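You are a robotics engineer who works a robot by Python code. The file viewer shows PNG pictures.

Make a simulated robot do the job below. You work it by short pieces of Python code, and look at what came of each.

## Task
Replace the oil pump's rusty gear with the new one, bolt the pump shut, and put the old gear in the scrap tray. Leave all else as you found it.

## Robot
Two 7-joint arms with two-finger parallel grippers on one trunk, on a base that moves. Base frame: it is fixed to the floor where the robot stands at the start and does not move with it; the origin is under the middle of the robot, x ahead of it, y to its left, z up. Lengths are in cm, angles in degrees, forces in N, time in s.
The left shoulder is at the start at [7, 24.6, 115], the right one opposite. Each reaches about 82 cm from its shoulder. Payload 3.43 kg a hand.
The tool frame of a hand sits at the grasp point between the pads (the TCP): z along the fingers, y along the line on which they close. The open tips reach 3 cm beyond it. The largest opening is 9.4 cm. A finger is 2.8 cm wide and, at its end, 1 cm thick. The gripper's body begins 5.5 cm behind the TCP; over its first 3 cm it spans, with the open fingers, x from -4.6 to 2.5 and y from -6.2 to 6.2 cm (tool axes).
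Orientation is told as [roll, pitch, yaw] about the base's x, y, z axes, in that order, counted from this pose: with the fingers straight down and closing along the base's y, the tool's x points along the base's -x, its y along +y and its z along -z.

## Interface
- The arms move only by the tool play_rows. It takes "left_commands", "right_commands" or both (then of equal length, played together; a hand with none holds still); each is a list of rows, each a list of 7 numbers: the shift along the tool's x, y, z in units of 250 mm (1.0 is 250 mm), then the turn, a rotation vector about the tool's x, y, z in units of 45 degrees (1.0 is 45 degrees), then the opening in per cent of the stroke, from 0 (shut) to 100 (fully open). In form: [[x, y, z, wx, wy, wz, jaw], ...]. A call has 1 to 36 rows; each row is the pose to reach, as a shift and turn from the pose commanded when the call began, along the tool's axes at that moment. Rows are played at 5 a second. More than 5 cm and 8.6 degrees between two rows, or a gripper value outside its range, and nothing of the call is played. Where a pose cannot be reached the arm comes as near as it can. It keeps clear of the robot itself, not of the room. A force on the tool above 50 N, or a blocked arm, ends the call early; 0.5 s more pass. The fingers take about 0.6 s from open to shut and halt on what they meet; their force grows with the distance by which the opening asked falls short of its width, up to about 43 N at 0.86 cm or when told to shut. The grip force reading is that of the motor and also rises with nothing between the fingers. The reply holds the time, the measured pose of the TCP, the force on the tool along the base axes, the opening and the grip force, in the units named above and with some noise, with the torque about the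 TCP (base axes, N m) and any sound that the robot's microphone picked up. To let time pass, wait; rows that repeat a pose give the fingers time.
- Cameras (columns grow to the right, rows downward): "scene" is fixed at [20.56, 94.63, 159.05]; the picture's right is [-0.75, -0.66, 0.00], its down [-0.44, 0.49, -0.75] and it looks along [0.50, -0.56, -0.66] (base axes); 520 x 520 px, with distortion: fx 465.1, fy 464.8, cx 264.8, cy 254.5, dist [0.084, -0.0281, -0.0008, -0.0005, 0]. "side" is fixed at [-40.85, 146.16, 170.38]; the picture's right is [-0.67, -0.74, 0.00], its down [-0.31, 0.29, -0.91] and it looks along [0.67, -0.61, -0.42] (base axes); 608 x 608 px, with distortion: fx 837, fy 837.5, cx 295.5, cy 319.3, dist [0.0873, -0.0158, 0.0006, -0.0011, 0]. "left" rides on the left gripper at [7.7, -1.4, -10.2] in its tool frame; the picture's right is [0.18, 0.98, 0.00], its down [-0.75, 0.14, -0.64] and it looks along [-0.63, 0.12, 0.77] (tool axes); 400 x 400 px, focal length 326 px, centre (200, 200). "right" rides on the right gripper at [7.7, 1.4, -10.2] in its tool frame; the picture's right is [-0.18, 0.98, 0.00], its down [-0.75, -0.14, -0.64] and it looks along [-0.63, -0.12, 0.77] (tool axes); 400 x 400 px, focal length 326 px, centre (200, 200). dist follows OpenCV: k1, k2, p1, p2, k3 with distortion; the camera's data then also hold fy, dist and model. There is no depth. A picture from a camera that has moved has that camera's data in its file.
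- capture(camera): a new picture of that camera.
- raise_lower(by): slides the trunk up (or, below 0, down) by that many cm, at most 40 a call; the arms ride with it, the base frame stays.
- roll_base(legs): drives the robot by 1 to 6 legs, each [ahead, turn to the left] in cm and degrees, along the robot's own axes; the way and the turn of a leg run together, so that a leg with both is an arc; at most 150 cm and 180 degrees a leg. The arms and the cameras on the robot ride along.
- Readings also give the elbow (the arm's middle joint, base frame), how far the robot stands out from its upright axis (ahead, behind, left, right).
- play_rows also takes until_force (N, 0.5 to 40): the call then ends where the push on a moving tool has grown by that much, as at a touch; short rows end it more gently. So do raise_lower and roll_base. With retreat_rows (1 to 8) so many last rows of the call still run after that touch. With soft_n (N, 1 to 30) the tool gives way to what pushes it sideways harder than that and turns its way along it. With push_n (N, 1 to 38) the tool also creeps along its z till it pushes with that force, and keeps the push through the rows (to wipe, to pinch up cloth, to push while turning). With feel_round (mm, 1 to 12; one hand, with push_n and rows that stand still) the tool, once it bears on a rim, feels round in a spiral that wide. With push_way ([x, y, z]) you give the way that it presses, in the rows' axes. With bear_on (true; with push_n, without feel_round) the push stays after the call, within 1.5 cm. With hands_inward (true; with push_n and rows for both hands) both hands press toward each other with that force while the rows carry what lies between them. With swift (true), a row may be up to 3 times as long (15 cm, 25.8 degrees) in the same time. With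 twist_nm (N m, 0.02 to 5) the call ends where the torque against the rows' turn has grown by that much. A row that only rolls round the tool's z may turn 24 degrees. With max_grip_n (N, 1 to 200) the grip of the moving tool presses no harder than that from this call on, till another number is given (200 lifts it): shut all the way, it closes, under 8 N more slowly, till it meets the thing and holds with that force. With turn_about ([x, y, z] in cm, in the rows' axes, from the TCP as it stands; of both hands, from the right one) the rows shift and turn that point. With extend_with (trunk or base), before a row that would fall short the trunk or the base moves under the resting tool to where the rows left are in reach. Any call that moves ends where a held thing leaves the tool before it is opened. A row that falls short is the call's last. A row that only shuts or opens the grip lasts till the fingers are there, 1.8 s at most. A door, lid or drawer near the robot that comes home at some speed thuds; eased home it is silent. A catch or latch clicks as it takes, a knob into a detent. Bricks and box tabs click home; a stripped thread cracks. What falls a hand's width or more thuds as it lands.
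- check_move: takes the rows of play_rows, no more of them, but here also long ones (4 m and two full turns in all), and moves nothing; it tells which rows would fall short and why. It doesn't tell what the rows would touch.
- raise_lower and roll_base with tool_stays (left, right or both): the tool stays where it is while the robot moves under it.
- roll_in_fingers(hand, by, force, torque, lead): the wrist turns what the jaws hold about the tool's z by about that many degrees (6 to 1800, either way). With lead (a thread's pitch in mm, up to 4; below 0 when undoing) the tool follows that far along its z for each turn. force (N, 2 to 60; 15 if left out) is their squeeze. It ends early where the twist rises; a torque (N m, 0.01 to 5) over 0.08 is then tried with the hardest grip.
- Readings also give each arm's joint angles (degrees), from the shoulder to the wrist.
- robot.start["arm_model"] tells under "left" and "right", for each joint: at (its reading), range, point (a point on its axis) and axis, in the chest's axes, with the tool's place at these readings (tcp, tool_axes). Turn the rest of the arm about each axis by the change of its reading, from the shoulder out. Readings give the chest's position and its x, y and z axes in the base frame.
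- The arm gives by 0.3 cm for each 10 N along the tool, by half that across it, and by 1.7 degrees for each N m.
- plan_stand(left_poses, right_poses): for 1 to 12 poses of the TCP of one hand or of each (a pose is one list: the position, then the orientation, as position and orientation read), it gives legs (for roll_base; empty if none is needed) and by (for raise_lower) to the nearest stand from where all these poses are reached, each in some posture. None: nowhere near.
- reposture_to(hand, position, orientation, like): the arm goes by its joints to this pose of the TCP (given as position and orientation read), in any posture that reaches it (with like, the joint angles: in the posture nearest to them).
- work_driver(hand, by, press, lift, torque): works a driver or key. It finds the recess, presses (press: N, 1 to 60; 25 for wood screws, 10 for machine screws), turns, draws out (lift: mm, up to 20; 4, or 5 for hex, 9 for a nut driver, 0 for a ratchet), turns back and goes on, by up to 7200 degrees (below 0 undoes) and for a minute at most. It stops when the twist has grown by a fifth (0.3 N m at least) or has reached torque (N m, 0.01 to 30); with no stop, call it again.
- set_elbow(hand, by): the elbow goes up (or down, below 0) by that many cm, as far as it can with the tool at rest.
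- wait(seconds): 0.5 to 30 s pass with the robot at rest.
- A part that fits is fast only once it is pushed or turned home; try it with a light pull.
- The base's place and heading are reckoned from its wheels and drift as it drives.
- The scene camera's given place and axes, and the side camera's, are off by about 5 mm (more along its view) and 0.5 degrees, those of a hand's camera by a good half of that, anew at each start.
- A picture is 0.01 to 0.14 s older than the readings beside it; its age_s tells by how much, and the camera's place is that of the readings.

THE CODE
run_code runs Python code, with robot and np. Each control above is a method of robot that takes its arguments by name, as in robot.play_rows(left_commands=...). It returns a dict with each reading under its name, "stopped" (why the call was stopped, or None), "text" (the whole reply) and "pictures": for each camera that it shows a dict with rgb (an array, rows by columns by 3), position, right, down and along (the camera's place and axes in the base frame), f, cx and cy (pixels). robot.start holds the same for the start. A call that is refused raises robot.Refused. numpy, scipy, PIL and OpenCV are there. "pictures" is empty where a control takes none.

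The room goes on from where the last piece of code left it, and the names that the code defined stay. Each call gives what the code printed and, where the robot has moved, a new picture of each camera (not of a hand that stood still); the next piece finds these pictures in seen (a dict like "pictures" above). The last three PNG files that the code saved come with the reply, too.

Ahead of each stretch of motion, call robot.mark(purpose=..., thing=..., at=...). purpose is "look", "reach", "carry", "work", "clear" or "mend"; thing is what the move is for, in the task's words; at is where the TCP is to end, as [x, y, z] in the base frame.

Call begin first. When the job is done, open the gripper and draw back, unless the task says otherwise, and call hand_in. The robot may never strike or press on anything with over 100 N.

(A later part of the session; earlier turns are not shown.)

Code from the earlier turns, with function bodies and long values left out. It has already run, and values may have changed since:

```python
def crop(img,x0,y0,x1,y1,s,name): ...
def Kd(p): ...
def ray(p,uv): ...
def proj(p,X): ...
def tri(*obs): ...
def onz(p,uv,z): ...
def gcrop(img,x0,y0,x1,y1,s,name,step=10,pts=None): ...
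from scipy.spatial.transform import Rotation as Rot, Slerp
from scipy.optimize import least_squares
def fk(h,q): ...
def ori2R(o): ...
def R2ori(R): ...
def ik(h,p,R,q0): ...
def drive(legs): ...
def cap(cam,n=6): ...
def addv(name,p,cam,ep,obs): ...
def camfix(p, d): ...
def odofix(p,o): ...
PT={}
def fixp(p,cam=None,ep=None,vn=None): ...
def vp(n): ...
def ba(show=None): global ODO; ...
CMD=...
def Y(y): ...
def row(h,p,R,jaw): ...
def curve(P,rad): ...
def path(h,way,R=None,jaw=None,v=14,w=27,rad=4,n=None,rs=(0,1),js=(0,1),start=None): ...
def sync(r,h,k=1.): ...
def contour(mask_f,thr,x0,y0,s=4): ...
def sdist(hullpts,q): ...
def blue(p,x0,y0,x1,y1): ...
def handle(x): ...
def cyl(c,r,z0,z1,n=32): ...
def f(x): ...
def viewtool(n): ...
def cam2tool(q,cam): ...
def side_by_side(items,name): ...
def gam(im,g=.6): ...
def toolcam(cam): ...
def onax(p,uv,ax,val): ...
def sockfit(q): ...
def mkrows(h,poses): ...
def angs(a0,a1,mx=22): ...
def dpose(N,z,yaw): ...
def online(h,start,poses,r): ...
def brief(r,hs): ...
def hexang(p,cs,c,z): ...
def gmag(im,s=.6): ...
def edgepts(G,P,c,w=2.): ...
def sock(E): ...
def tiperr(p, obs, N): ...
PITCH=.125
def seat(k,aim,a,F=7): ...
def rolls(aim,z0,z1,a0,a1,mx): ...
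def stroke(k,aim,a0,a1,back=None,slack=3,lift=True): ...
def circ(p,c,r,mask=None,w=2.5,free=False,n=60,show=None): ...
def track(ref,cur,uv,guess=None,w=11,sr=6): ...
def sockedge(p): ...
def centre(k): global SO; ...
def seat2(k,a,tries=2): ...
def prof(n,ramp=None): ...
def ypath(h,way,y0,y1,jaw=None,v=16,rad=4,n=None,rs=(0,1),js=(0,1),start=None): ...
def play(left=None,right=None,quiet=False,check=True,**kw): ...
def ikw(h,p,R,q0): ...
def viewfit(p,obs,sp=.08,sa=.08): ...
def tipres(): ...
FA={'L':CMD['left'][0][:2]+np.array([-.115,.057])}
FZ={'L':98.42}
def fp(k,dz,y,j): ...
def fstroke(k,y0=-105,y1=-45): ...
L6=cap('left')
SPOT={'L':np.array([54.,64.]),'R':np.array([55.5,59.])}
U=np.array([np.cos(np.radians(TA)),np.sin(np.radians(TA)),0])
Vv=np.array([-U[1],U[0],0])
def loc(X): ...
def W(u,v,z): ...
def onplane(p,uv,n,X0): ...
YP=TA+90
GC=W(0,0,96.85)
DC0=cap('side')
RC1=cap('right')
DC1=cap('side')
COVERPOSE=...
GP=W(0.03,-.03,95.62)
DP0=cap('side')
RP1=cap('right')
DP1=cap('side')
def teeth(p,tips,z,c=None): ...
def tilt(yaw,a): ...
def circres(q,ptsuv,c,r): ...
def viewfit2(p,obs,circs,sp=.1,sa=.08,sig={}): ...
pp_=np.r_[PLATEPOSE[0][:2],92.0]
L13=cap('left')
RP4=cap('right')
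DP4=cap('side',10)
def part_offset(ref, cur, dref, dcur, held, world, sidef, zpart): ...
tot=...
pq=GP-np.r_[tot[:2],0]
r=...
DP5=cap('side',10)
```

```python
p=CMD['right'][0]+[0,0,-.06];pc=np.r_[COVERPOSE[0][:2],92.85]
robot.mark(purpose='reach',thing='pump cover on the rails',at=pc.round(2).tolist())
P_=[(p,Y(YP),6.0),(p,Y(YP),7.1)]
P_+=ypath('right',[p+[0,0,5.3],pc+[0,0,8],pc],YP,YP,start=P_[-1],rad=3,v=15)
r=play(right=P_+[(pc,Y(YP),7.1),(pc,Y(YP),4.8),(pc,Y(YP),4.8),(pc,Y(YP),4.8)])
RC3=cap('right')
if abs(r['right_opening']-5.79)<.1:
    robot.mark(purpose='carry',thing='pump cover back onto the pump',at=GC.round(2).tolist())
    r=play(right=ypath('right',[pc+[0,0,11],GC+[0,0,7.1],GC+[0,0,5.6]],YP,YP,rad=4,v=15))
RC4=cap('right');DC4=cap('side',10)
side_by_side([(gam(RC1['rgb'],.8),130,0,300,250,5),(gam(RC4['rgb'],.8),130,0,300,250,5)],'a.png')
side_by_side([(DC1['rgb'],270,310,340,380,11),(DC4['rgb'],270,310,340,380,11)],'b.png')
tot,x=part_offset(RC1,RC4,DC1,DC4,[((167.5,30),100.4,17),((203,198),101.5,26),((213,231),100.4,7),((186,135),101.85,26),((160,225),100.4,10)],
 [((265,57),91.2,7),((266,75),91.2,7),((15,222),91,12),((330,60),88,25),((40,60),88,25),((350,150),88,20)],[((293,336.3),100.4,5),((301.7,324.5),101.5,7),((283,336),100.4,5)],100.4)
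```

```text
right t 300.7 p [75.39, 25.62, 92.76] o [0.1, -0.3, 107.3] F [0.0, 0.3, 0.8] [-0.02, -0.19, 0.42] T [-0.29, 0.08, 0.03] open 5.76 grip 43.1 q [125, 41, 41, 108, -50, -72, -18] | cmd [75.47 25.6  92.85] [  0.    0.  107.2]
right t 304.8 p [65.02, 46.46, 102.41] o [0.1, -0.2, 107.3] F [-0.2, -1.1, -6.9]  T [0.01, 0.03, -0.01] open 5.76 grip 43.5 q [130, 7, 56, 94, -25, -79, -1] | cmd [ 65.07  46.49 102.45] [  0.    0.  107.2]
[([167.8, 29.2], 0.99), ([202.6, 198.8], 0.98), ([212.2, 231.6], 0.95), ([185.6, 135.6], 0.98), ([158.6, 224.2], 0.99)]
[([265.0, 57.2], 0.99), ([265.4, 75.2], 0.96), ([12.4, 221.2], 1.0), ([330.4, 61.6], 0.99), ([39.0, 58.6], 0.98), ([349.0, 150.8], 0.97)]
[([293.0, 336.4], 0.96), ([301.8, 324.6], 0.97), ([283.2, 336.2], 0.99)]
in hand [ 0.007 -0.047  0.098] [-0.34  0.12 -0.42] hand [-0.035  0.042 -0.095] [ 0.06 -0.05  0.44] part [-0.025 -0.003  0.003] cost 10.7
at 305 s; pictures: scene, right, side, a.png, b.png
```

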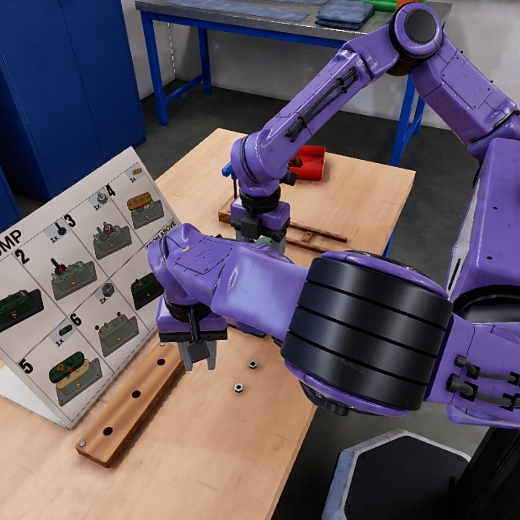

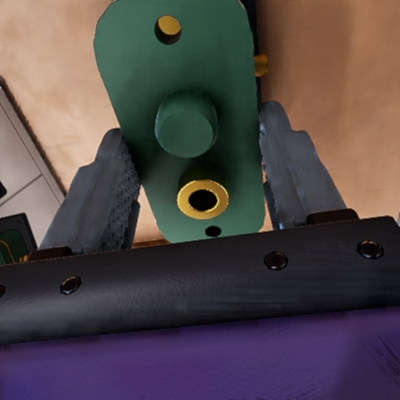

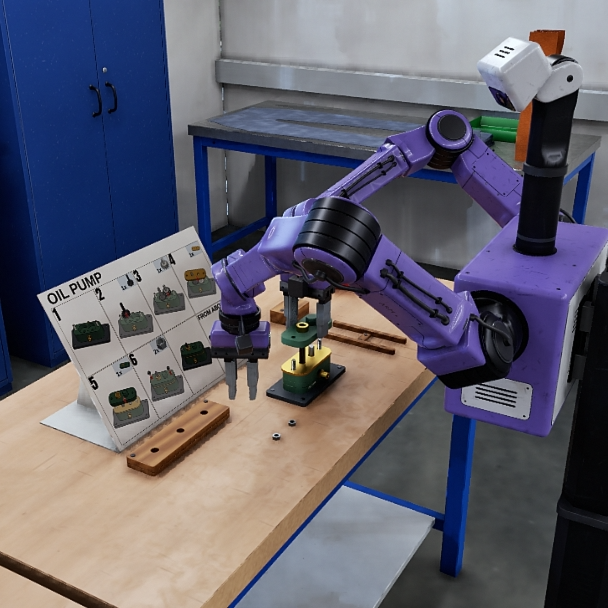

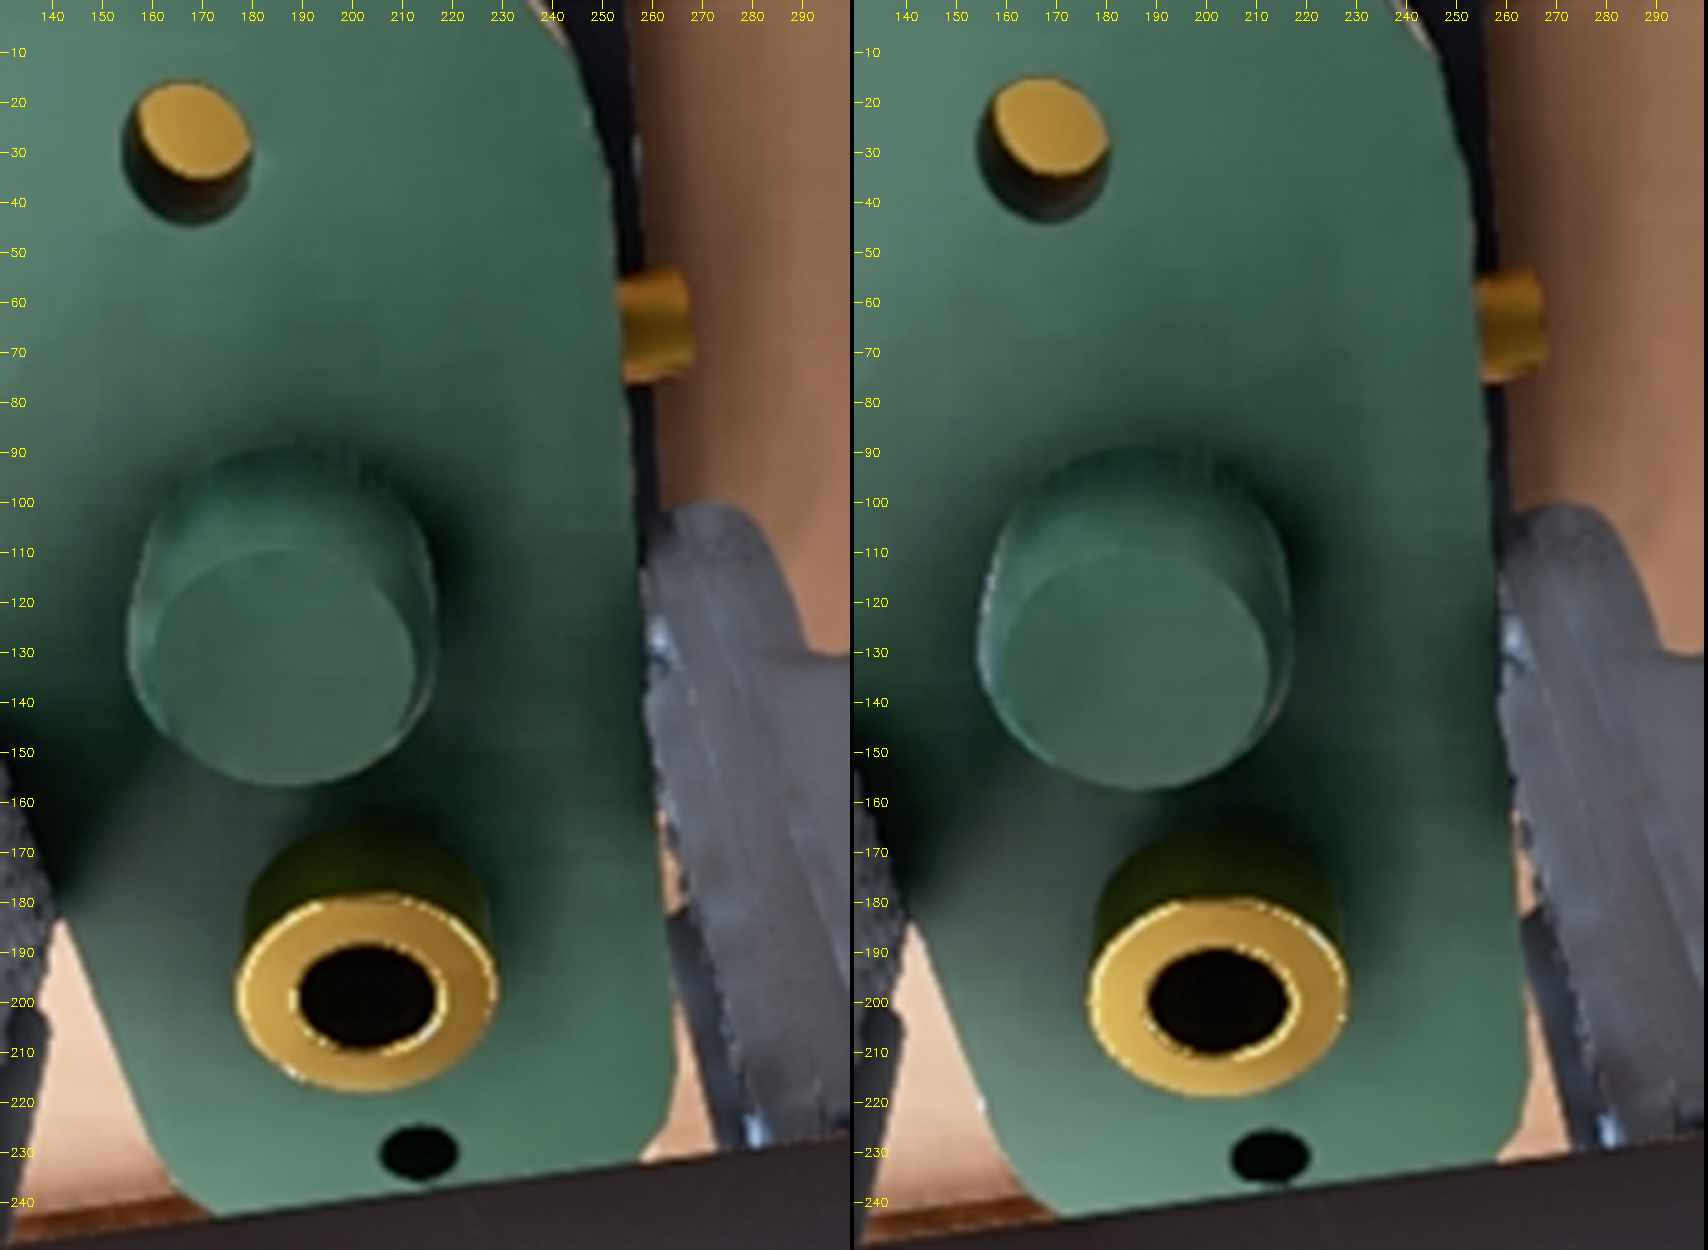

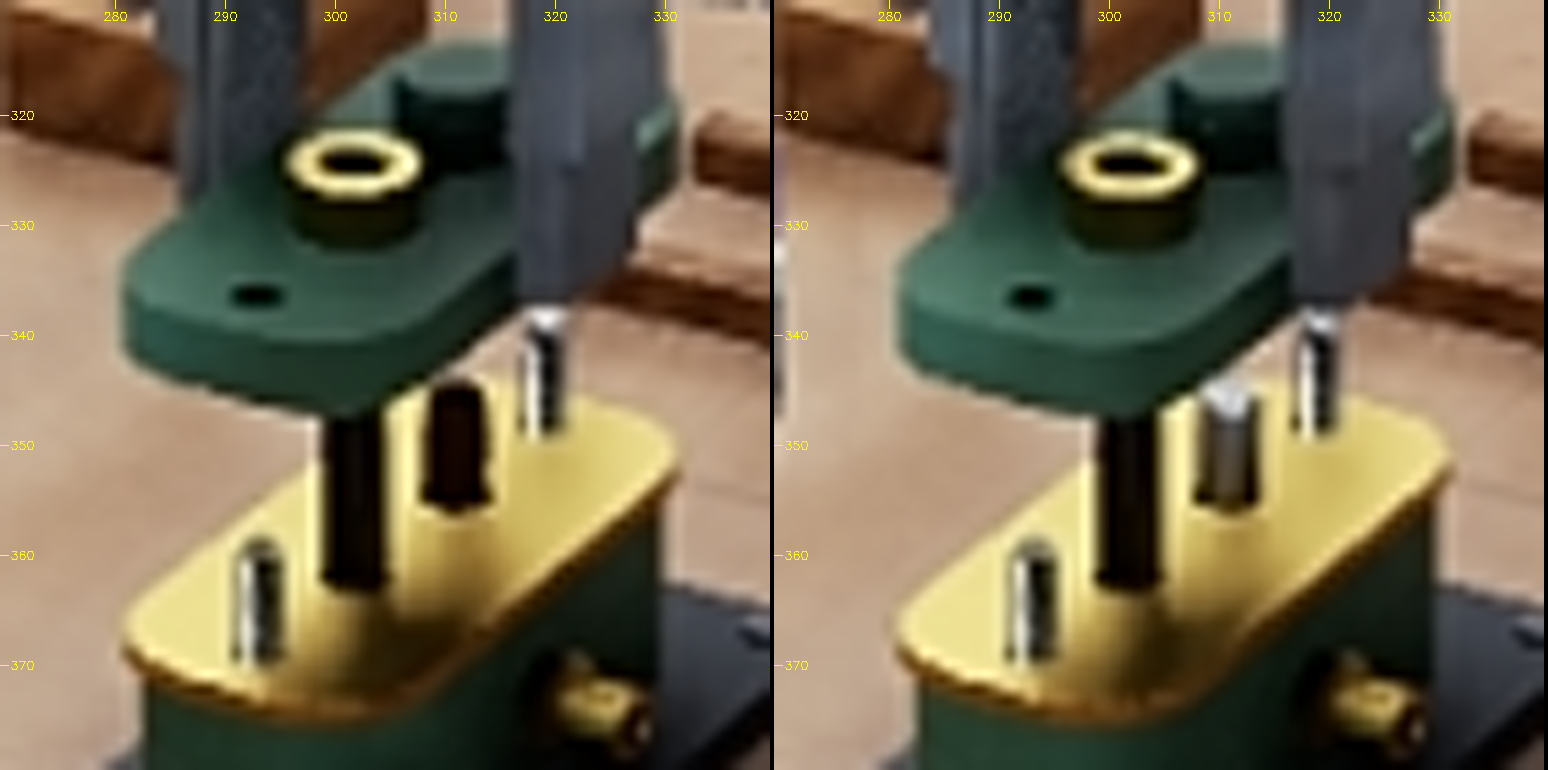

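```python
pq=GC-np.r_[tot[:2],0]
r=play(right=[(np.r_[pq[:2],z],Y(YP),4.8) for z in [102.15,101.85,101.6,101.35,101.1,100.75,100.35,99.95,99.55,99.2,98.95,98.7,98.4,98.0,97.6,97.25,97,96.8,96.6,96.45,96.3,96.15]],until_force=10)
RC5=cap('right');DC5=cap('side',10)
side_by_side([(DC0['rgb'],270,320,340,390,11),(DC5['rgb'],270,320,340,390,11)],'b.png')
```

```text
right t 309.8 p [65.1, 46.43, 96.81] o [0.0, -0.3, 107.3] F [0.5, -0.5, -4.2]  T [0.06, 0.08, 0.01] open 5.76 grip 43.6 q [125, 6, 54, 95, -32, -71, -1] | cmd [65.09 46.5  96.81] [  0.    0.  107.2]
   >> ["stopped in row 22 (right hand): the force on the tool changed by as much as was asked; the commanded pose now lies on the row's line, as far along as the tool got"]
at 310 s; pictures: scene, right, side, b.png
```

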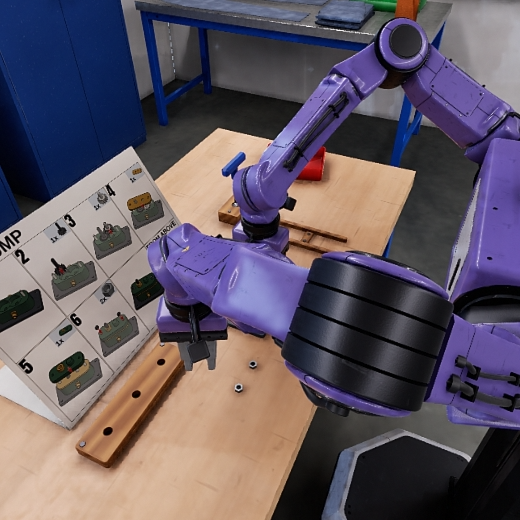

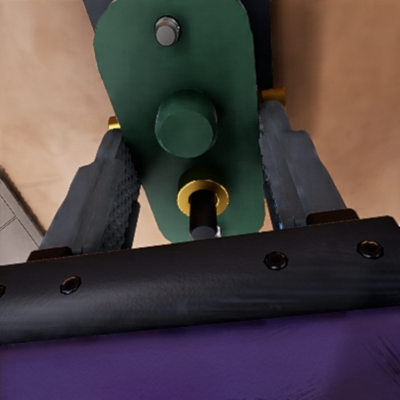

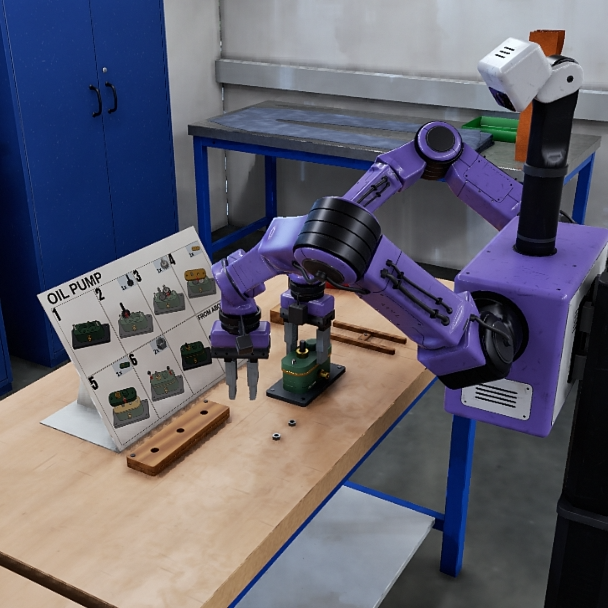

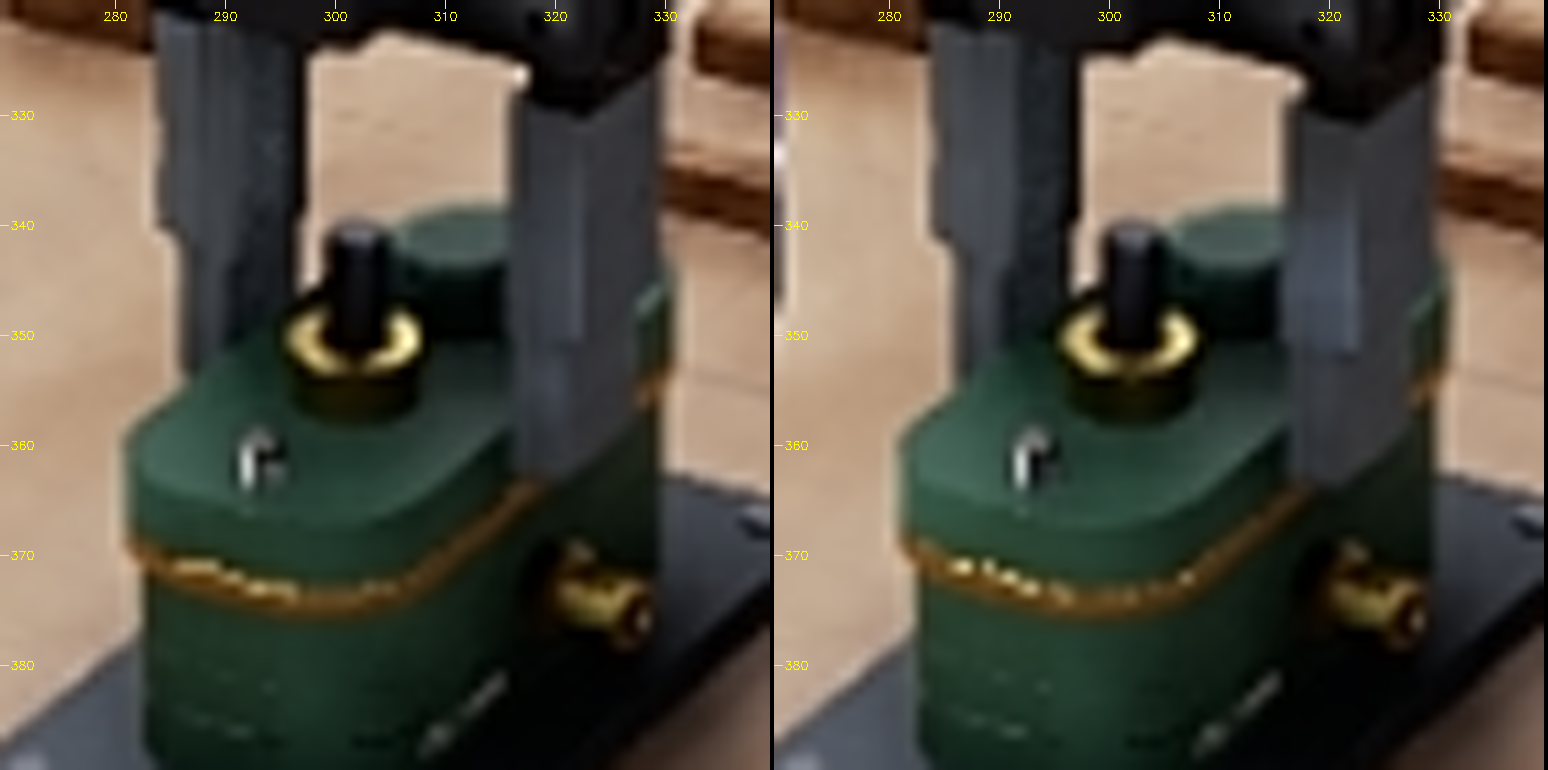

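```python
p=CMD['right'][0]+[0,0,-.13]
nl=onz(fixp(L13),(114,79.5),88.65);nr=onz(fixp(L13),(77,134.5),88.65);print(nl,nr)
robot.mark(purpose='clear',thing='pump cover',at=(p+[0,0,6]).round(2).tolist())
P_=[(p,Y(YP),4.8),(p,Y(YP),6.0),(p,Y(YP),7.1)]
r=play(right=P_,quiet=True)
robot.mark(purpose='reach',thing='first nut (left hand) and nut driver (right hand)',at=[54,64,91.1])
PR=ypath('right',[p+[0,0,6],[80,35.5,109],[90.55,28.2,109.5],[90.55,28.2,107.5]],YP,107,jaw=4.5,js=(.3,1),rad=3,v=17)
PL=ypath('left',[[*SPOT['L'],96],[*SPOT['L'],93.3]],-45,-45,n=len(PR),rad=3)
r=play(left=PL,right=PR)
L14=cap('left');R20=cap('right');D23=cap('side',10)
pp=proj(toolcam('left'),[[0,0,z] for z in(4.45,4.65,4.85)]);print(pp)
side_by_side([(gam(L14['rgb'],.8),160,100,250,170,8,pp),(R20['rgb'],145,0,245,210,4)],'a.png')
```

```text
[54.07893864 64.23672962 88.65      ] [55.4704454  59.26499342 88.65      ]
left t 314.6 p [53.83, 64.01, 93.46] o [-0.3, 0.0, -45.2] F [0.0, -0.6, -0.3]  T [0.04, 0.03, -0.02] open 2.37 grip 0.0 q [148, 33, 20, 125, -44, -54, -1] | cmd [54.  64.  93.3] [  0.   0. -45.]
right t 314.6 p [90.49, 28.15, 107.29] o [0.3, -0.4, 107.0] F [0.2, 0.2, -0.3]  T [0.02, -0.01, -0.01] open 4.38 grip 0.0 q [120, 24, 51, 57, -21, -104, -34] | cmd [ 90.55  28.2  107.5 ] [  0.   0. 107.]
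[[198.57343711 135.6870818 ]
 [198.57567393 133.68690567]
 [198.57786871 131.72433151]]
at 315 s; pictures: scene, right, left, side, a.png
```

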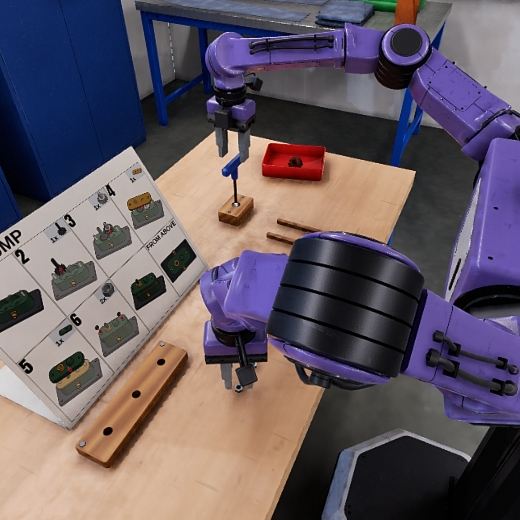

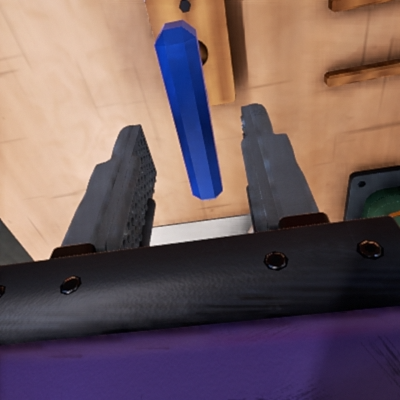

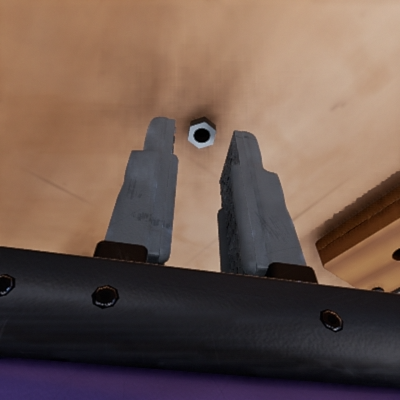

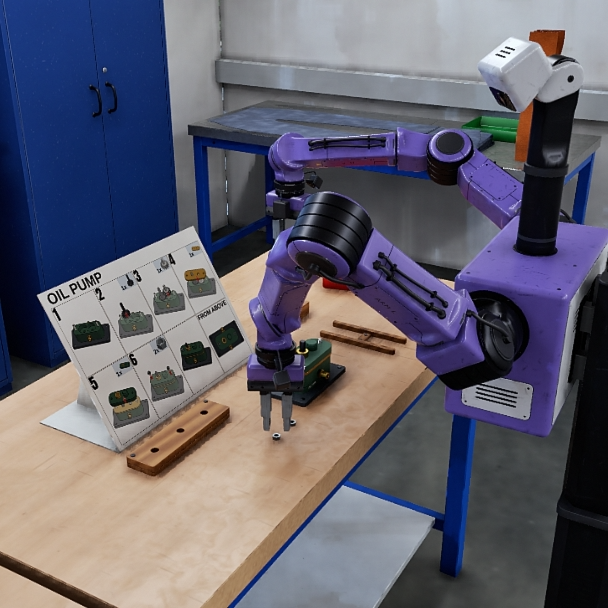

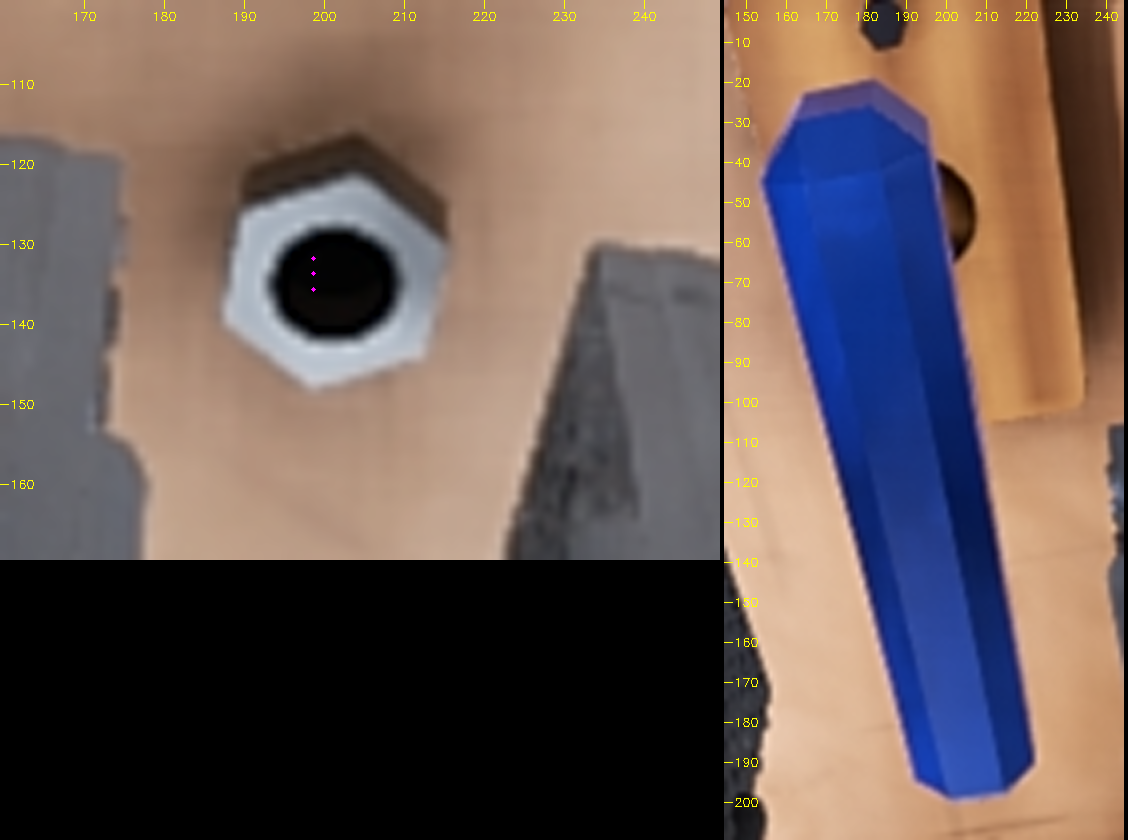

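```python
def picknut(uv,zt):
    e=onax(toolcam('left'),uv,2,zt);p=CMD['left'][0]+CMD['left'][1]@[e[0],e[1],0];print(e.round(2))
    r=play(left=[(np.r_[p[:2],z],Y(-45),2.4) for z in [92.9,92.45,92.0,91.65,91.4,91.2,91.05,90.9,90.75,90.6]],until_force=3)
    if not r['stopped'] or abs(r['left_position'][2]-91)>.3:return None
    p=CMD['left'][0]+[0,0,.12]
    return play(left=[(p,Y(-45),2.4),(p,Y(-45),.7),(p,Y(-45),.7),(p,Y(-45),.7)])
r=picknut((201.2,134.8),4.7)
if r and abs(r['left_opening']-1.24)<.1:
    robot.mark(purpose='carry',thing='first nut onto the left stud',at=np.r_[FA['L'],98.4].round(2).tolist())
    p=CMD['left'][0].copy()
    r=play(left=ypath('left',[p+[0,0,10],[*FA['L'],101.2],[*FA['L'],99.9]],-45,-45,rad=4,v=15))
L15=cap('left');D24=cap('side',10)
pp=proj(fixp(L15),[PT[k] for k in ['studL','s1','s2','s3']]);print(pp)
side_by_side([(gam(L15['rgb'],.7),150,0,290,190,6,pp),(gam(D24['rgb']),277,335,310,372,20)],'a.png')
side_by_side([(gam(L6['rgb'],.7),170,115,230,180,12),(gam(L15['rgb'],.7),170,115,230,180,12,pp)],'b.png')
```

```text
[-0.06  0.14  4.7 ]
left t 317.2 p [53.95, 64.19, 91.05] o [-0.3, 0.0, -45.2] F [0.5, 0.6, -0.1]  T [0.03, -0.01, 0.01] open 2.37 grip 0.1 q [144, 32, 19, 124, -48, -49, -1] | cmd [54.15 64.06 91.05] [  0.   0. -45.]
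   >> ["stopped in row 10 (left hand): the force on the tool changed by as much as was asked; the commanded pose now lies on the row's line, as far along as the tool got"]
left t 318.3 p [53.97, 64.06, 91.15] o [-0.3, 0.0, -45.2] F [-0.4, 0.3, 0.0] [0.3, 0.14, 0.27] T [0.0, 0.01, 0.01] open 1.25 grip 24.4 q [144, 32, 19, 124, -47, -50, -1] | cmd [54.15 64.06 91.17] [  0.   0. -45.]
left t 321.5 p [63.2, 51.35, 99.92] o [-0.3, 0.0, -45.2] F [0.7, -0.6, 0.2]  T [-0.01, 0.01, 0.02] open 1.25 grip 23.7 q [142, 12, 39, 106, -21, -64, 5] | cmd [63.48 51.38 99.9 ] [  0.   0. -45.]
[[202.30208416 140.47157186]
 [264.93830548  95.0227395 ]
 [180.55513969  22.16063042]
 [ 70.50953649 184.56153421]]
at 322 s; pictures: scene, left, side, a.png, b.png
```

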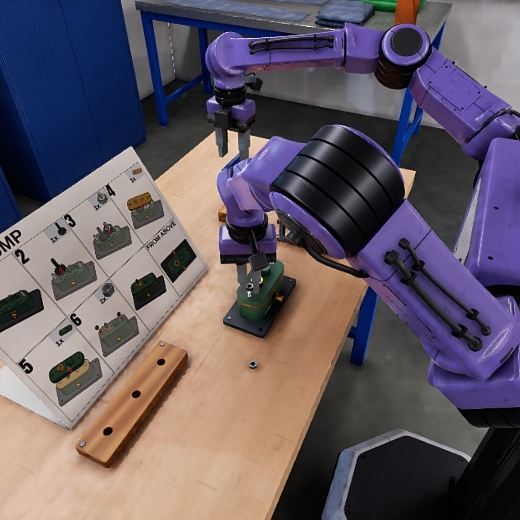

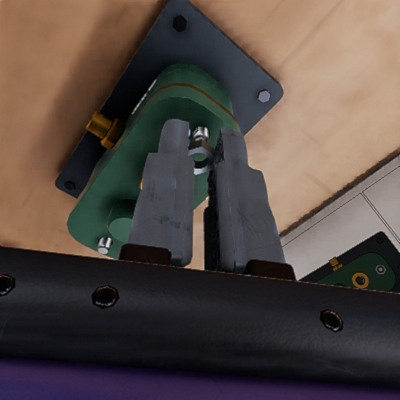

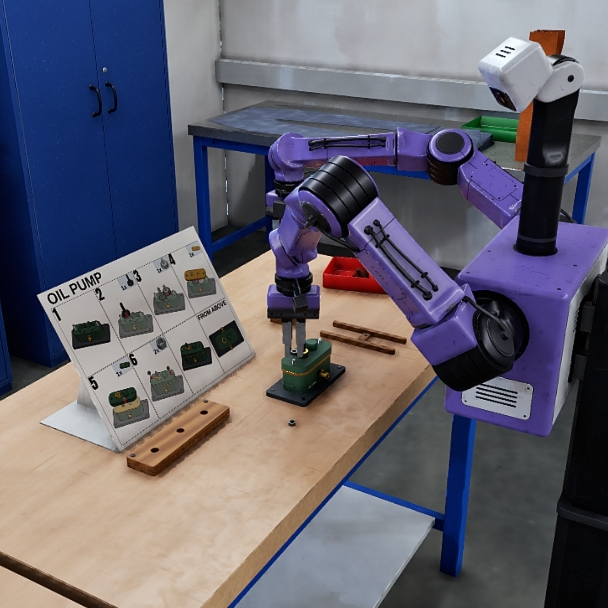

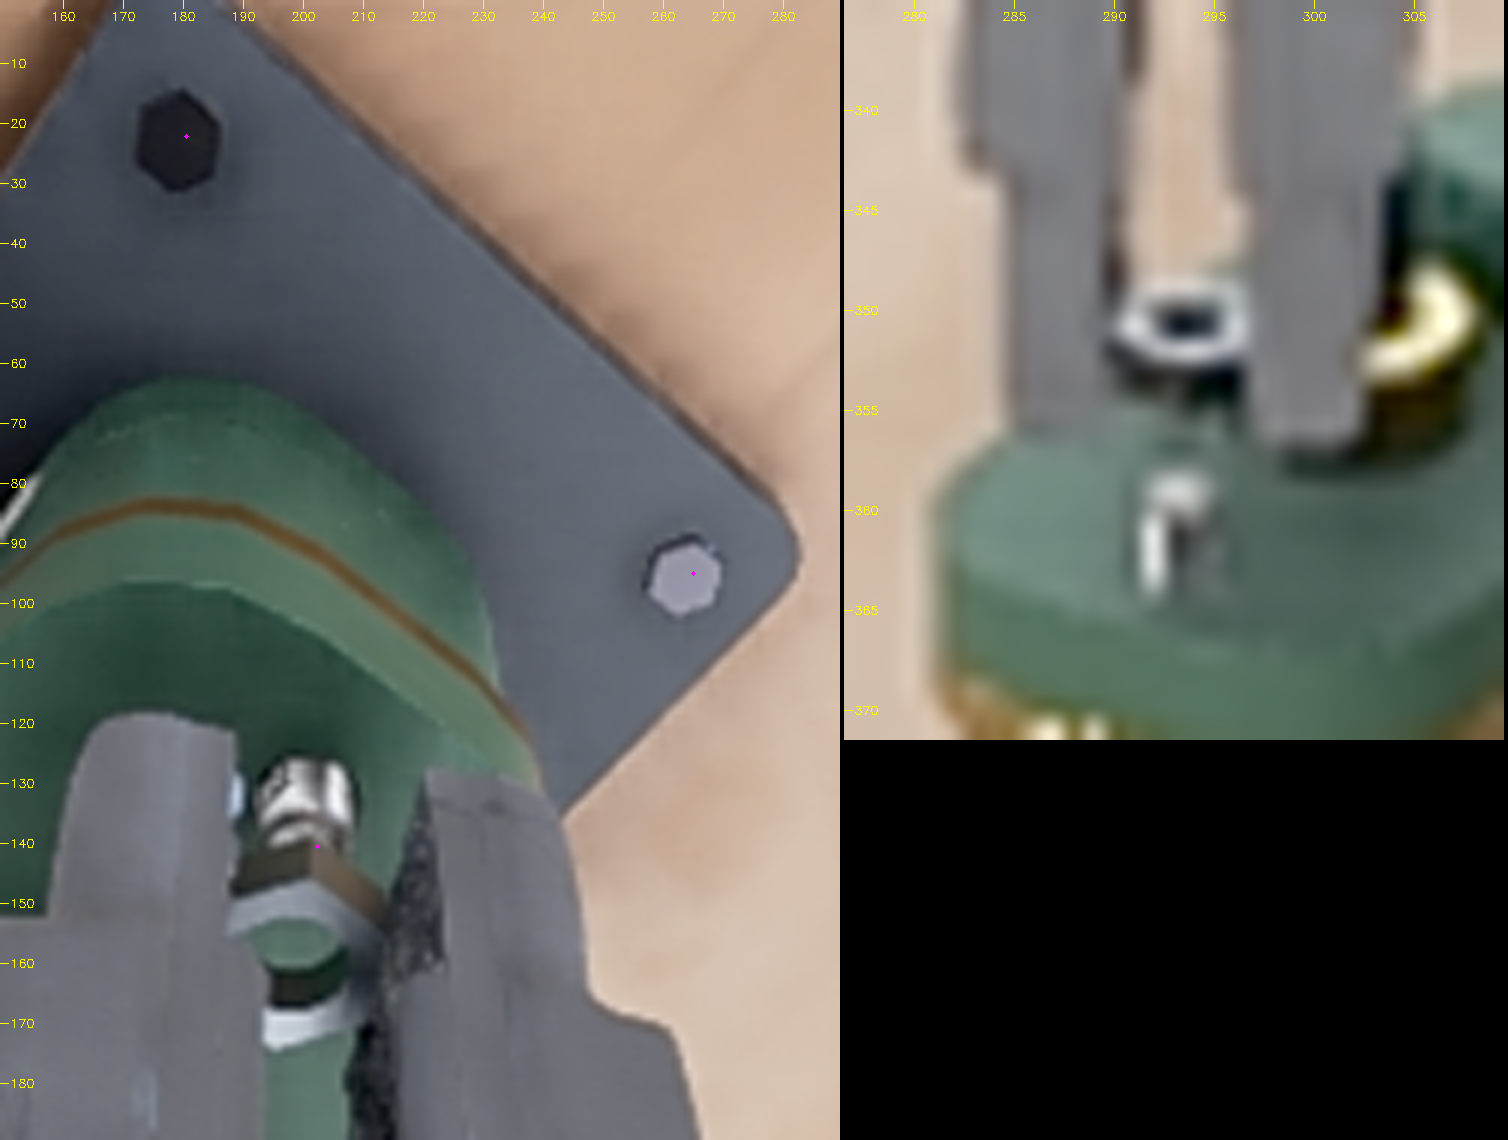

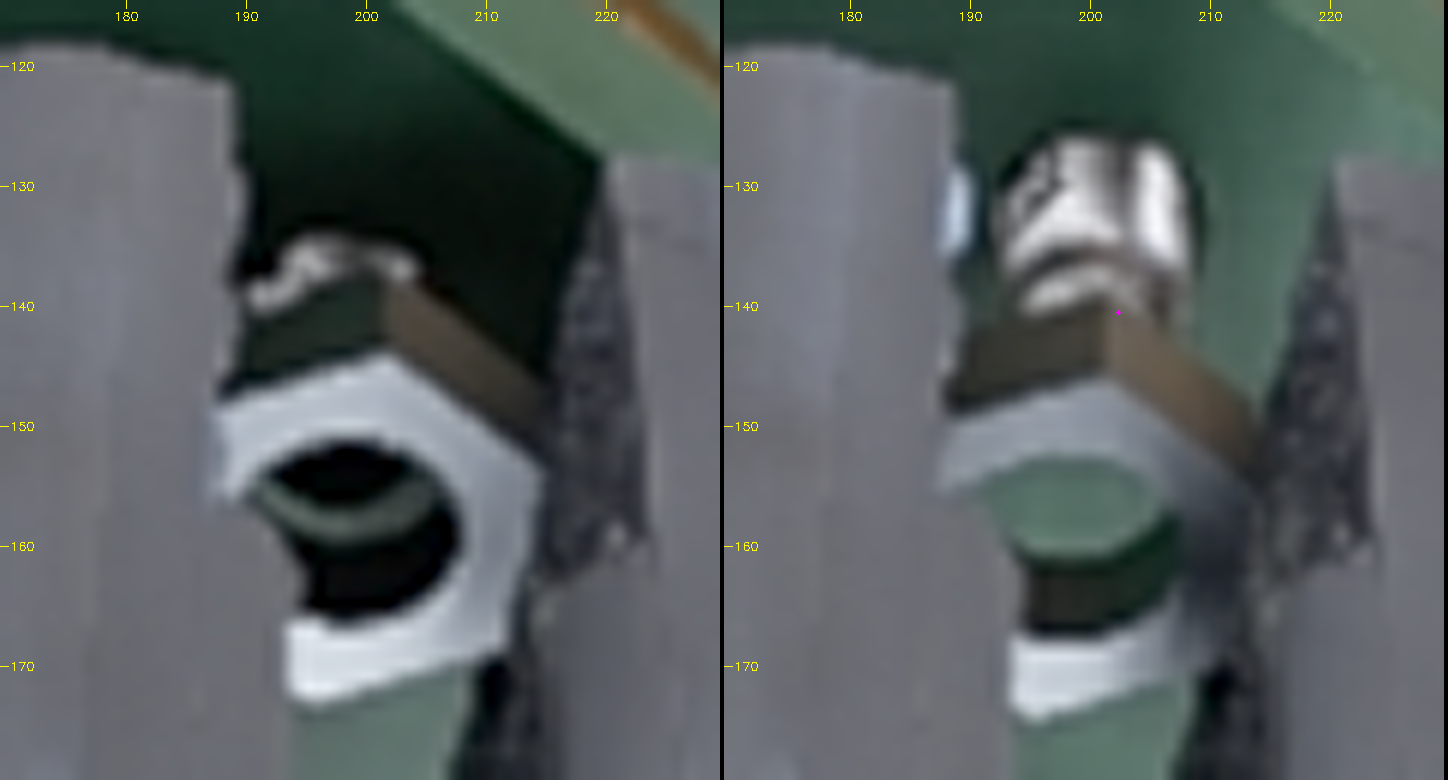

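```python
t,R,q=viewfit2(L15,{'s1':(263.7,95.8),'s2':(179.1,22.9),'studL':(200.6,141.6)},[])
nw,res=tri((q,(198.3,160.1)),(fixp(D24),(293.5,350.6)));print('tool',t.round(2),'nut',nw,res,'in tool',(R.T@(nw-t)).round(2))
n2=t+R@onax(toolcam('left'),(198.3,160.1),2,2.45);print(n2.round(2),PT['studL'].round(2))
e=(PT['studL']-(nw+n2)/2)[:2];print(e)
if np.linalg.norm(e)<.25:
    FA['L']=CMD['left'][0][:2]+e
    r=play(left=[(np.r_[FA['L'],z],Y(-45),.7) for z in [99.7,99.45,99.2,99.0,98.85,98.7,98.55,98.4,98.25,98.1,97.95]],until_force=4)
L16=cap('left');D25=cap('side',10)
side_by_side([(gam(L16['rgb'],.7),170,115,230,180,11),(gam(D25['rgb']),277,335,310,372,18)],'b.png')
```

```text
fit [ 0.8 -0.5  0.1  0.1  0.2  0.   0.  -0.  -0.   0.2  0.1 -0.2]
tool [63.32 51.4  99.8 ] nut [63.43 51.33 97.33] [0.02 0.02] in tool [-0.13  0.03  2.47]
[63.4  51.33 97.35] [63.56 51.35 95.5 ]
[0.14747943 0.01777458]
left t 324.1 p [63.47, 51.27, 98.46] o [-0.3, 0.0, -45.2] F [-0.2, 0.6, -0.1]  T [-0.01, 0.0, -0.01] open 1.25 grip 24.7 q [140, 11, 38, 105, -22, -62, 5] | cmd [63.62 51.4  98.46] [  0.   0. -45.]
   >> ["stopped in row 10 (left hand): the force on the tool changed by as much as was asked; the commanded pose now lies on the row's line, as far along as the tool got"]
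at 324 s; pictures: scene, left, side, b.png
```

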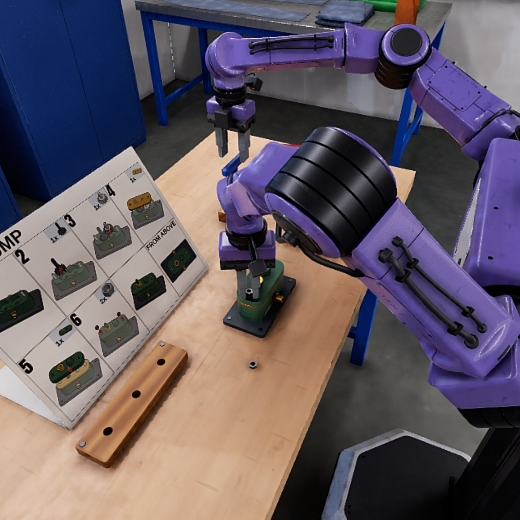

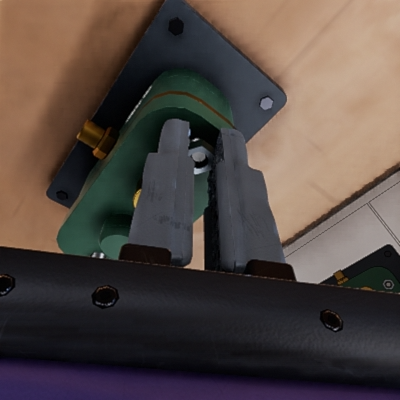

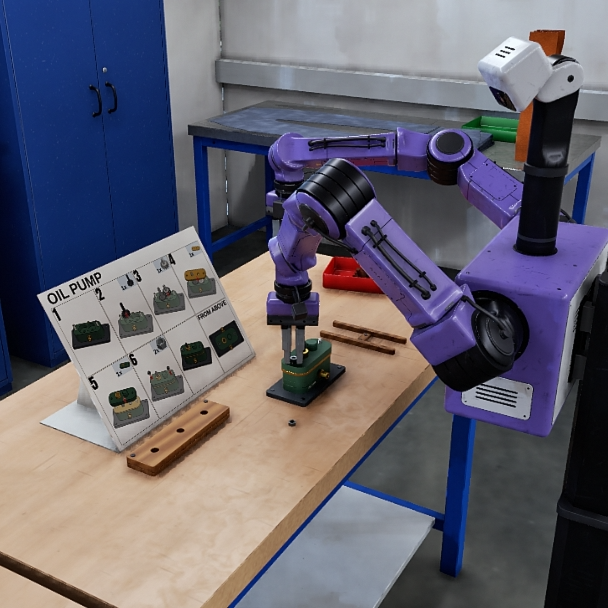

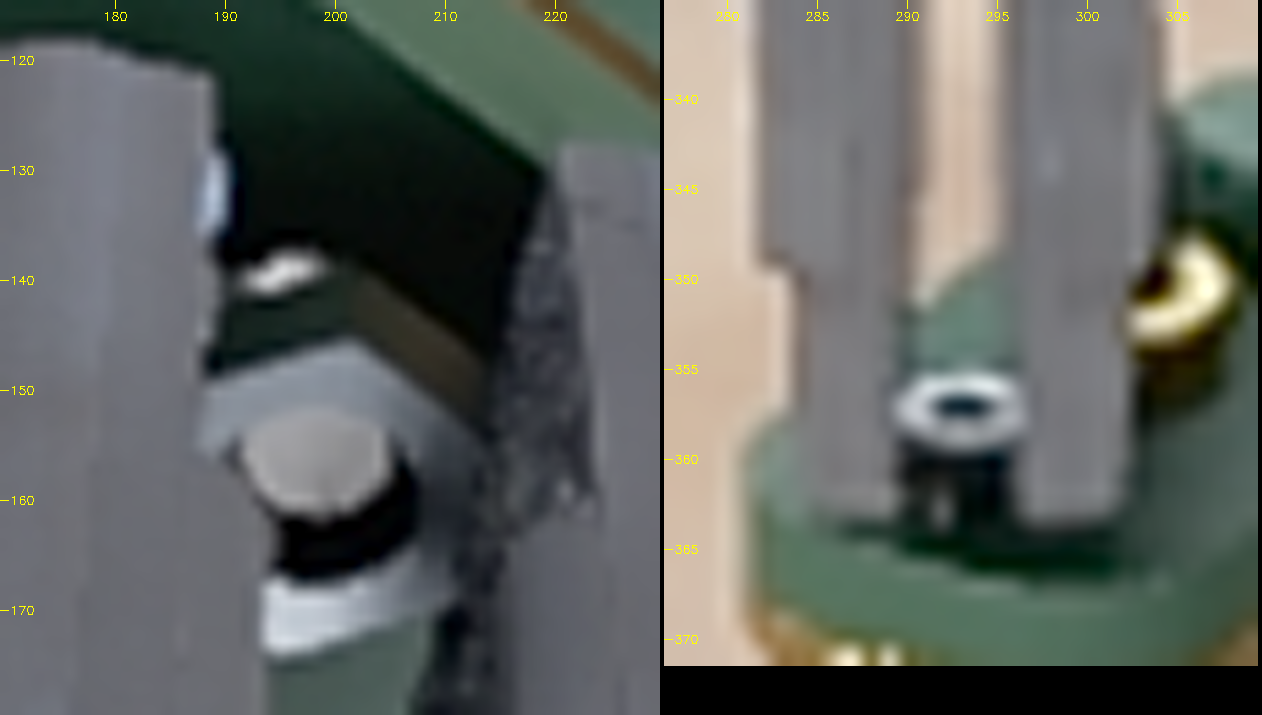

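```python
def startnut(k,ox):
    z=CMD['left'][0][2];S=FA[k]+(Y(-45)@[ox,0,0])[:2]
    f=lambda dz,y:(np.r_[S-(Y(y)@[ox,0,0])[:2],z+dz],Y(y),.7)
    r=play(left=[f(-.12,-45),f(-.12,-52),f(-.13,-65),f(-.13,-80),f(-.14,-95),f(-.14,-105),f(-.14,-105),f(-.14,-105)]);FA[k]=S;FZ[k]=z-.02;NT[k]=1;return r
def tstroke(k,pull=False):
    ys=np.linspace(-45,-105,4)
    P_=[fp(k,-.02,-105,.7),fp(k,-.02,-105,1.95)]+[fp(k,0,y,1.95) for y in ys[::-1][1:]]+[fp(k,0,-45,1.95),fp(k,0,-45,.7),fp(k,-.1,-45,.7)]
    P_+=[fp(k,-.1-.01*(i+1),y,.7) for i,y in enumerate(ys[1:])]+([fp(k,.17,-105,.7)]*4 if pull else [])
    r=play(left=P_);FZ[k]-=PITCH/6;NT[k]+=1;return r
NT={}
robot.mark(purpose='work',thing='left nut: start it on its thread',at=np.r_[FA['L'],98.4].round(2).tolist())
r=startnut('L',-.11)
r=tstroke('L',True)
L17=cap('left');D26=cap('side',10)
side_by_side([(gam(L17['rgb'],.6),170,115,230,180,11),(gam(D26['rgb']),277,335,310,372,18)],'b.png')
```

```text
left t 325.8 p [63.57, 51.57, 98.46] o [-0.2, -0.2, -105.1] F [-0.2, -0.8, 3.1] [-0.19, 0.06, 2.37] T [0.0, -0.01, 0.02] open 1.25 grip 24.1 q [130, 20, 49, 105, -35, -73, -42] | cmd [63.73 51.43 98.32] [   0.    0. -105.]
left t 329.7 p [63.62, 51.33, 98.47] o [-0.5, -0.4, -105.2] F [-1.8, -0.7, -5.1] [-1.19, -0.54, -4.63] T [-0.04, -0.01, 0.01] open 1.25 grip 24.9 q [130, 21, 50, 105, -35, -74, -42] | cmd [63.7  51.32 98.61] [   0.    0. -105.]
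at 330 s; pictures: scene, left, side, b.png
```

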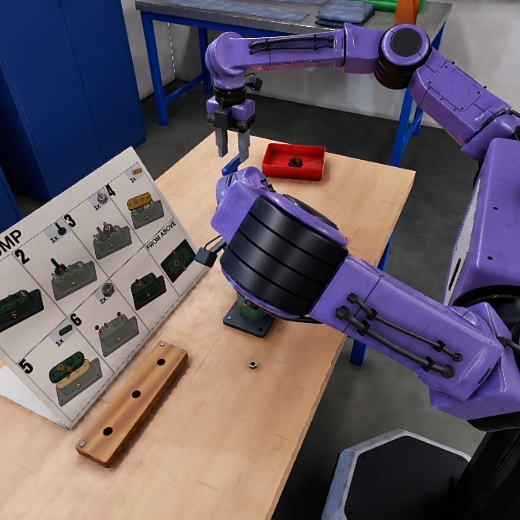

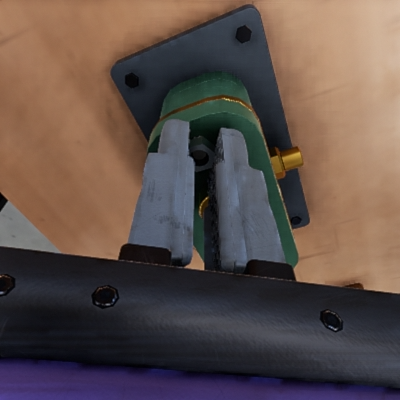

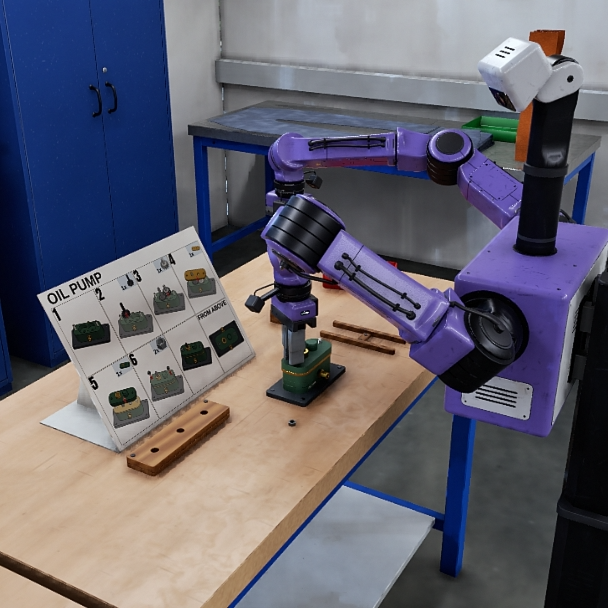

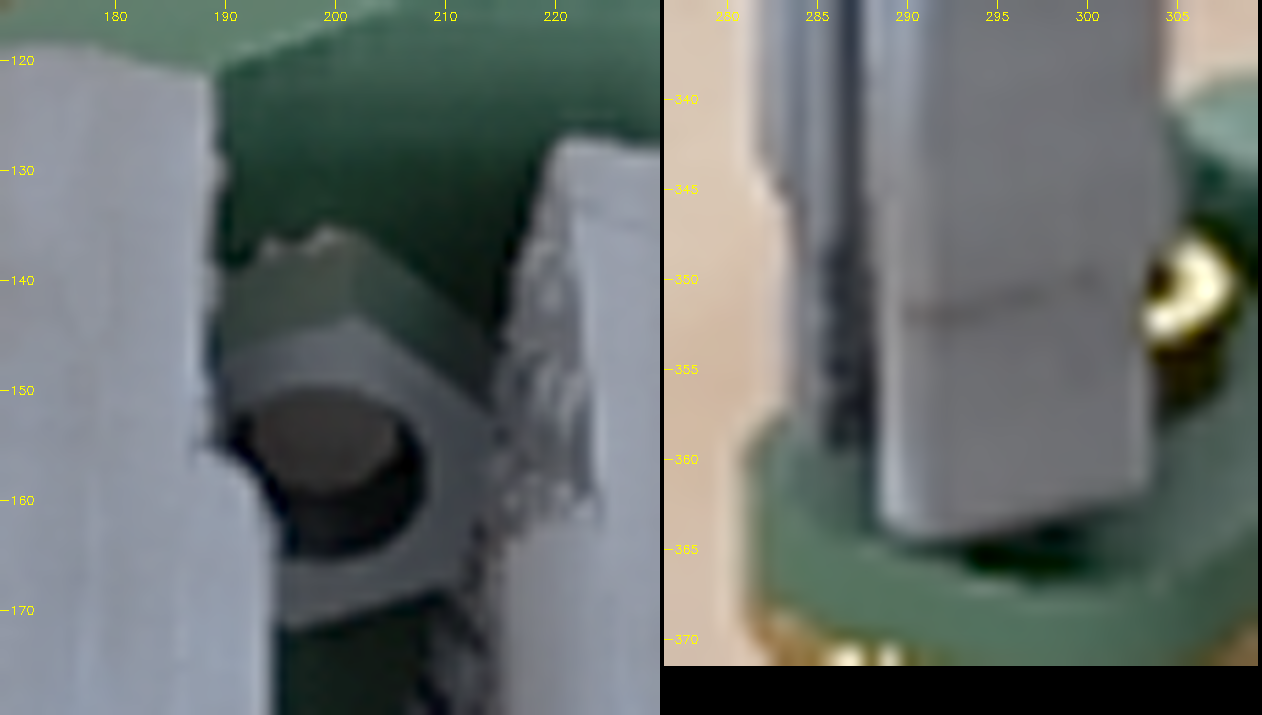

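```python
FA['L']=FA['L']+[-.03,-.01]
r=tstroke('L')
robot.mark(purpose='reach',thing='second nut',at=[55.6,59.1,91.1])
P_=[fp('L',0,-105,.7),fp('L',0,-105,2.1)]
sp=SPOT['R']+[.15,.06]
P_+=ypath('left',[P_[-1][0]+[0,0,3.4],[*sp,101.8],[*sp,93.3]],-105,-45,jaw=2.4,js=(.3,1),start=P_[-1],rad=2.5,rs=(.1,.8),v=14)
r=play(left=P_)
L18=cap('left');D27=cap('side',10)
pp=proj(toolcam('left'),[[0,0,z] for z in(4.45,4.65,4.85)])
side_by_side([(gam(L18['rgb'],.8),160,100,250,170,8,pp)],'a.png')
```

```text
left t 333.5 p [63.53, 51.36, 98.25] o [-0.2, -0.2, -105.1] F [-0.3, -0.2, 2.1]  T [-0.03, 0.0, 0.0] open 1.25 grip 24.7 q [130, 20, 49, 105, -35, -73, -42] | cmd [63.67 51.31 98.29] [   0.    0. -105.]
left t 337.4 p [55.45, 59.25, 93.11] o [-0.4, -0.1, -45.1] F [0.7, 0.0, 0.4]  T [-0.05, 0.01, -0.04] open 2.45 grip 0.1 q [144, 25, 26, 124, -41, -51, 4] | cmd [55.65 59.06 93.3 ] [  0.   0. -45.]
at 337 s; pictures: scene, left, side, a.png
```

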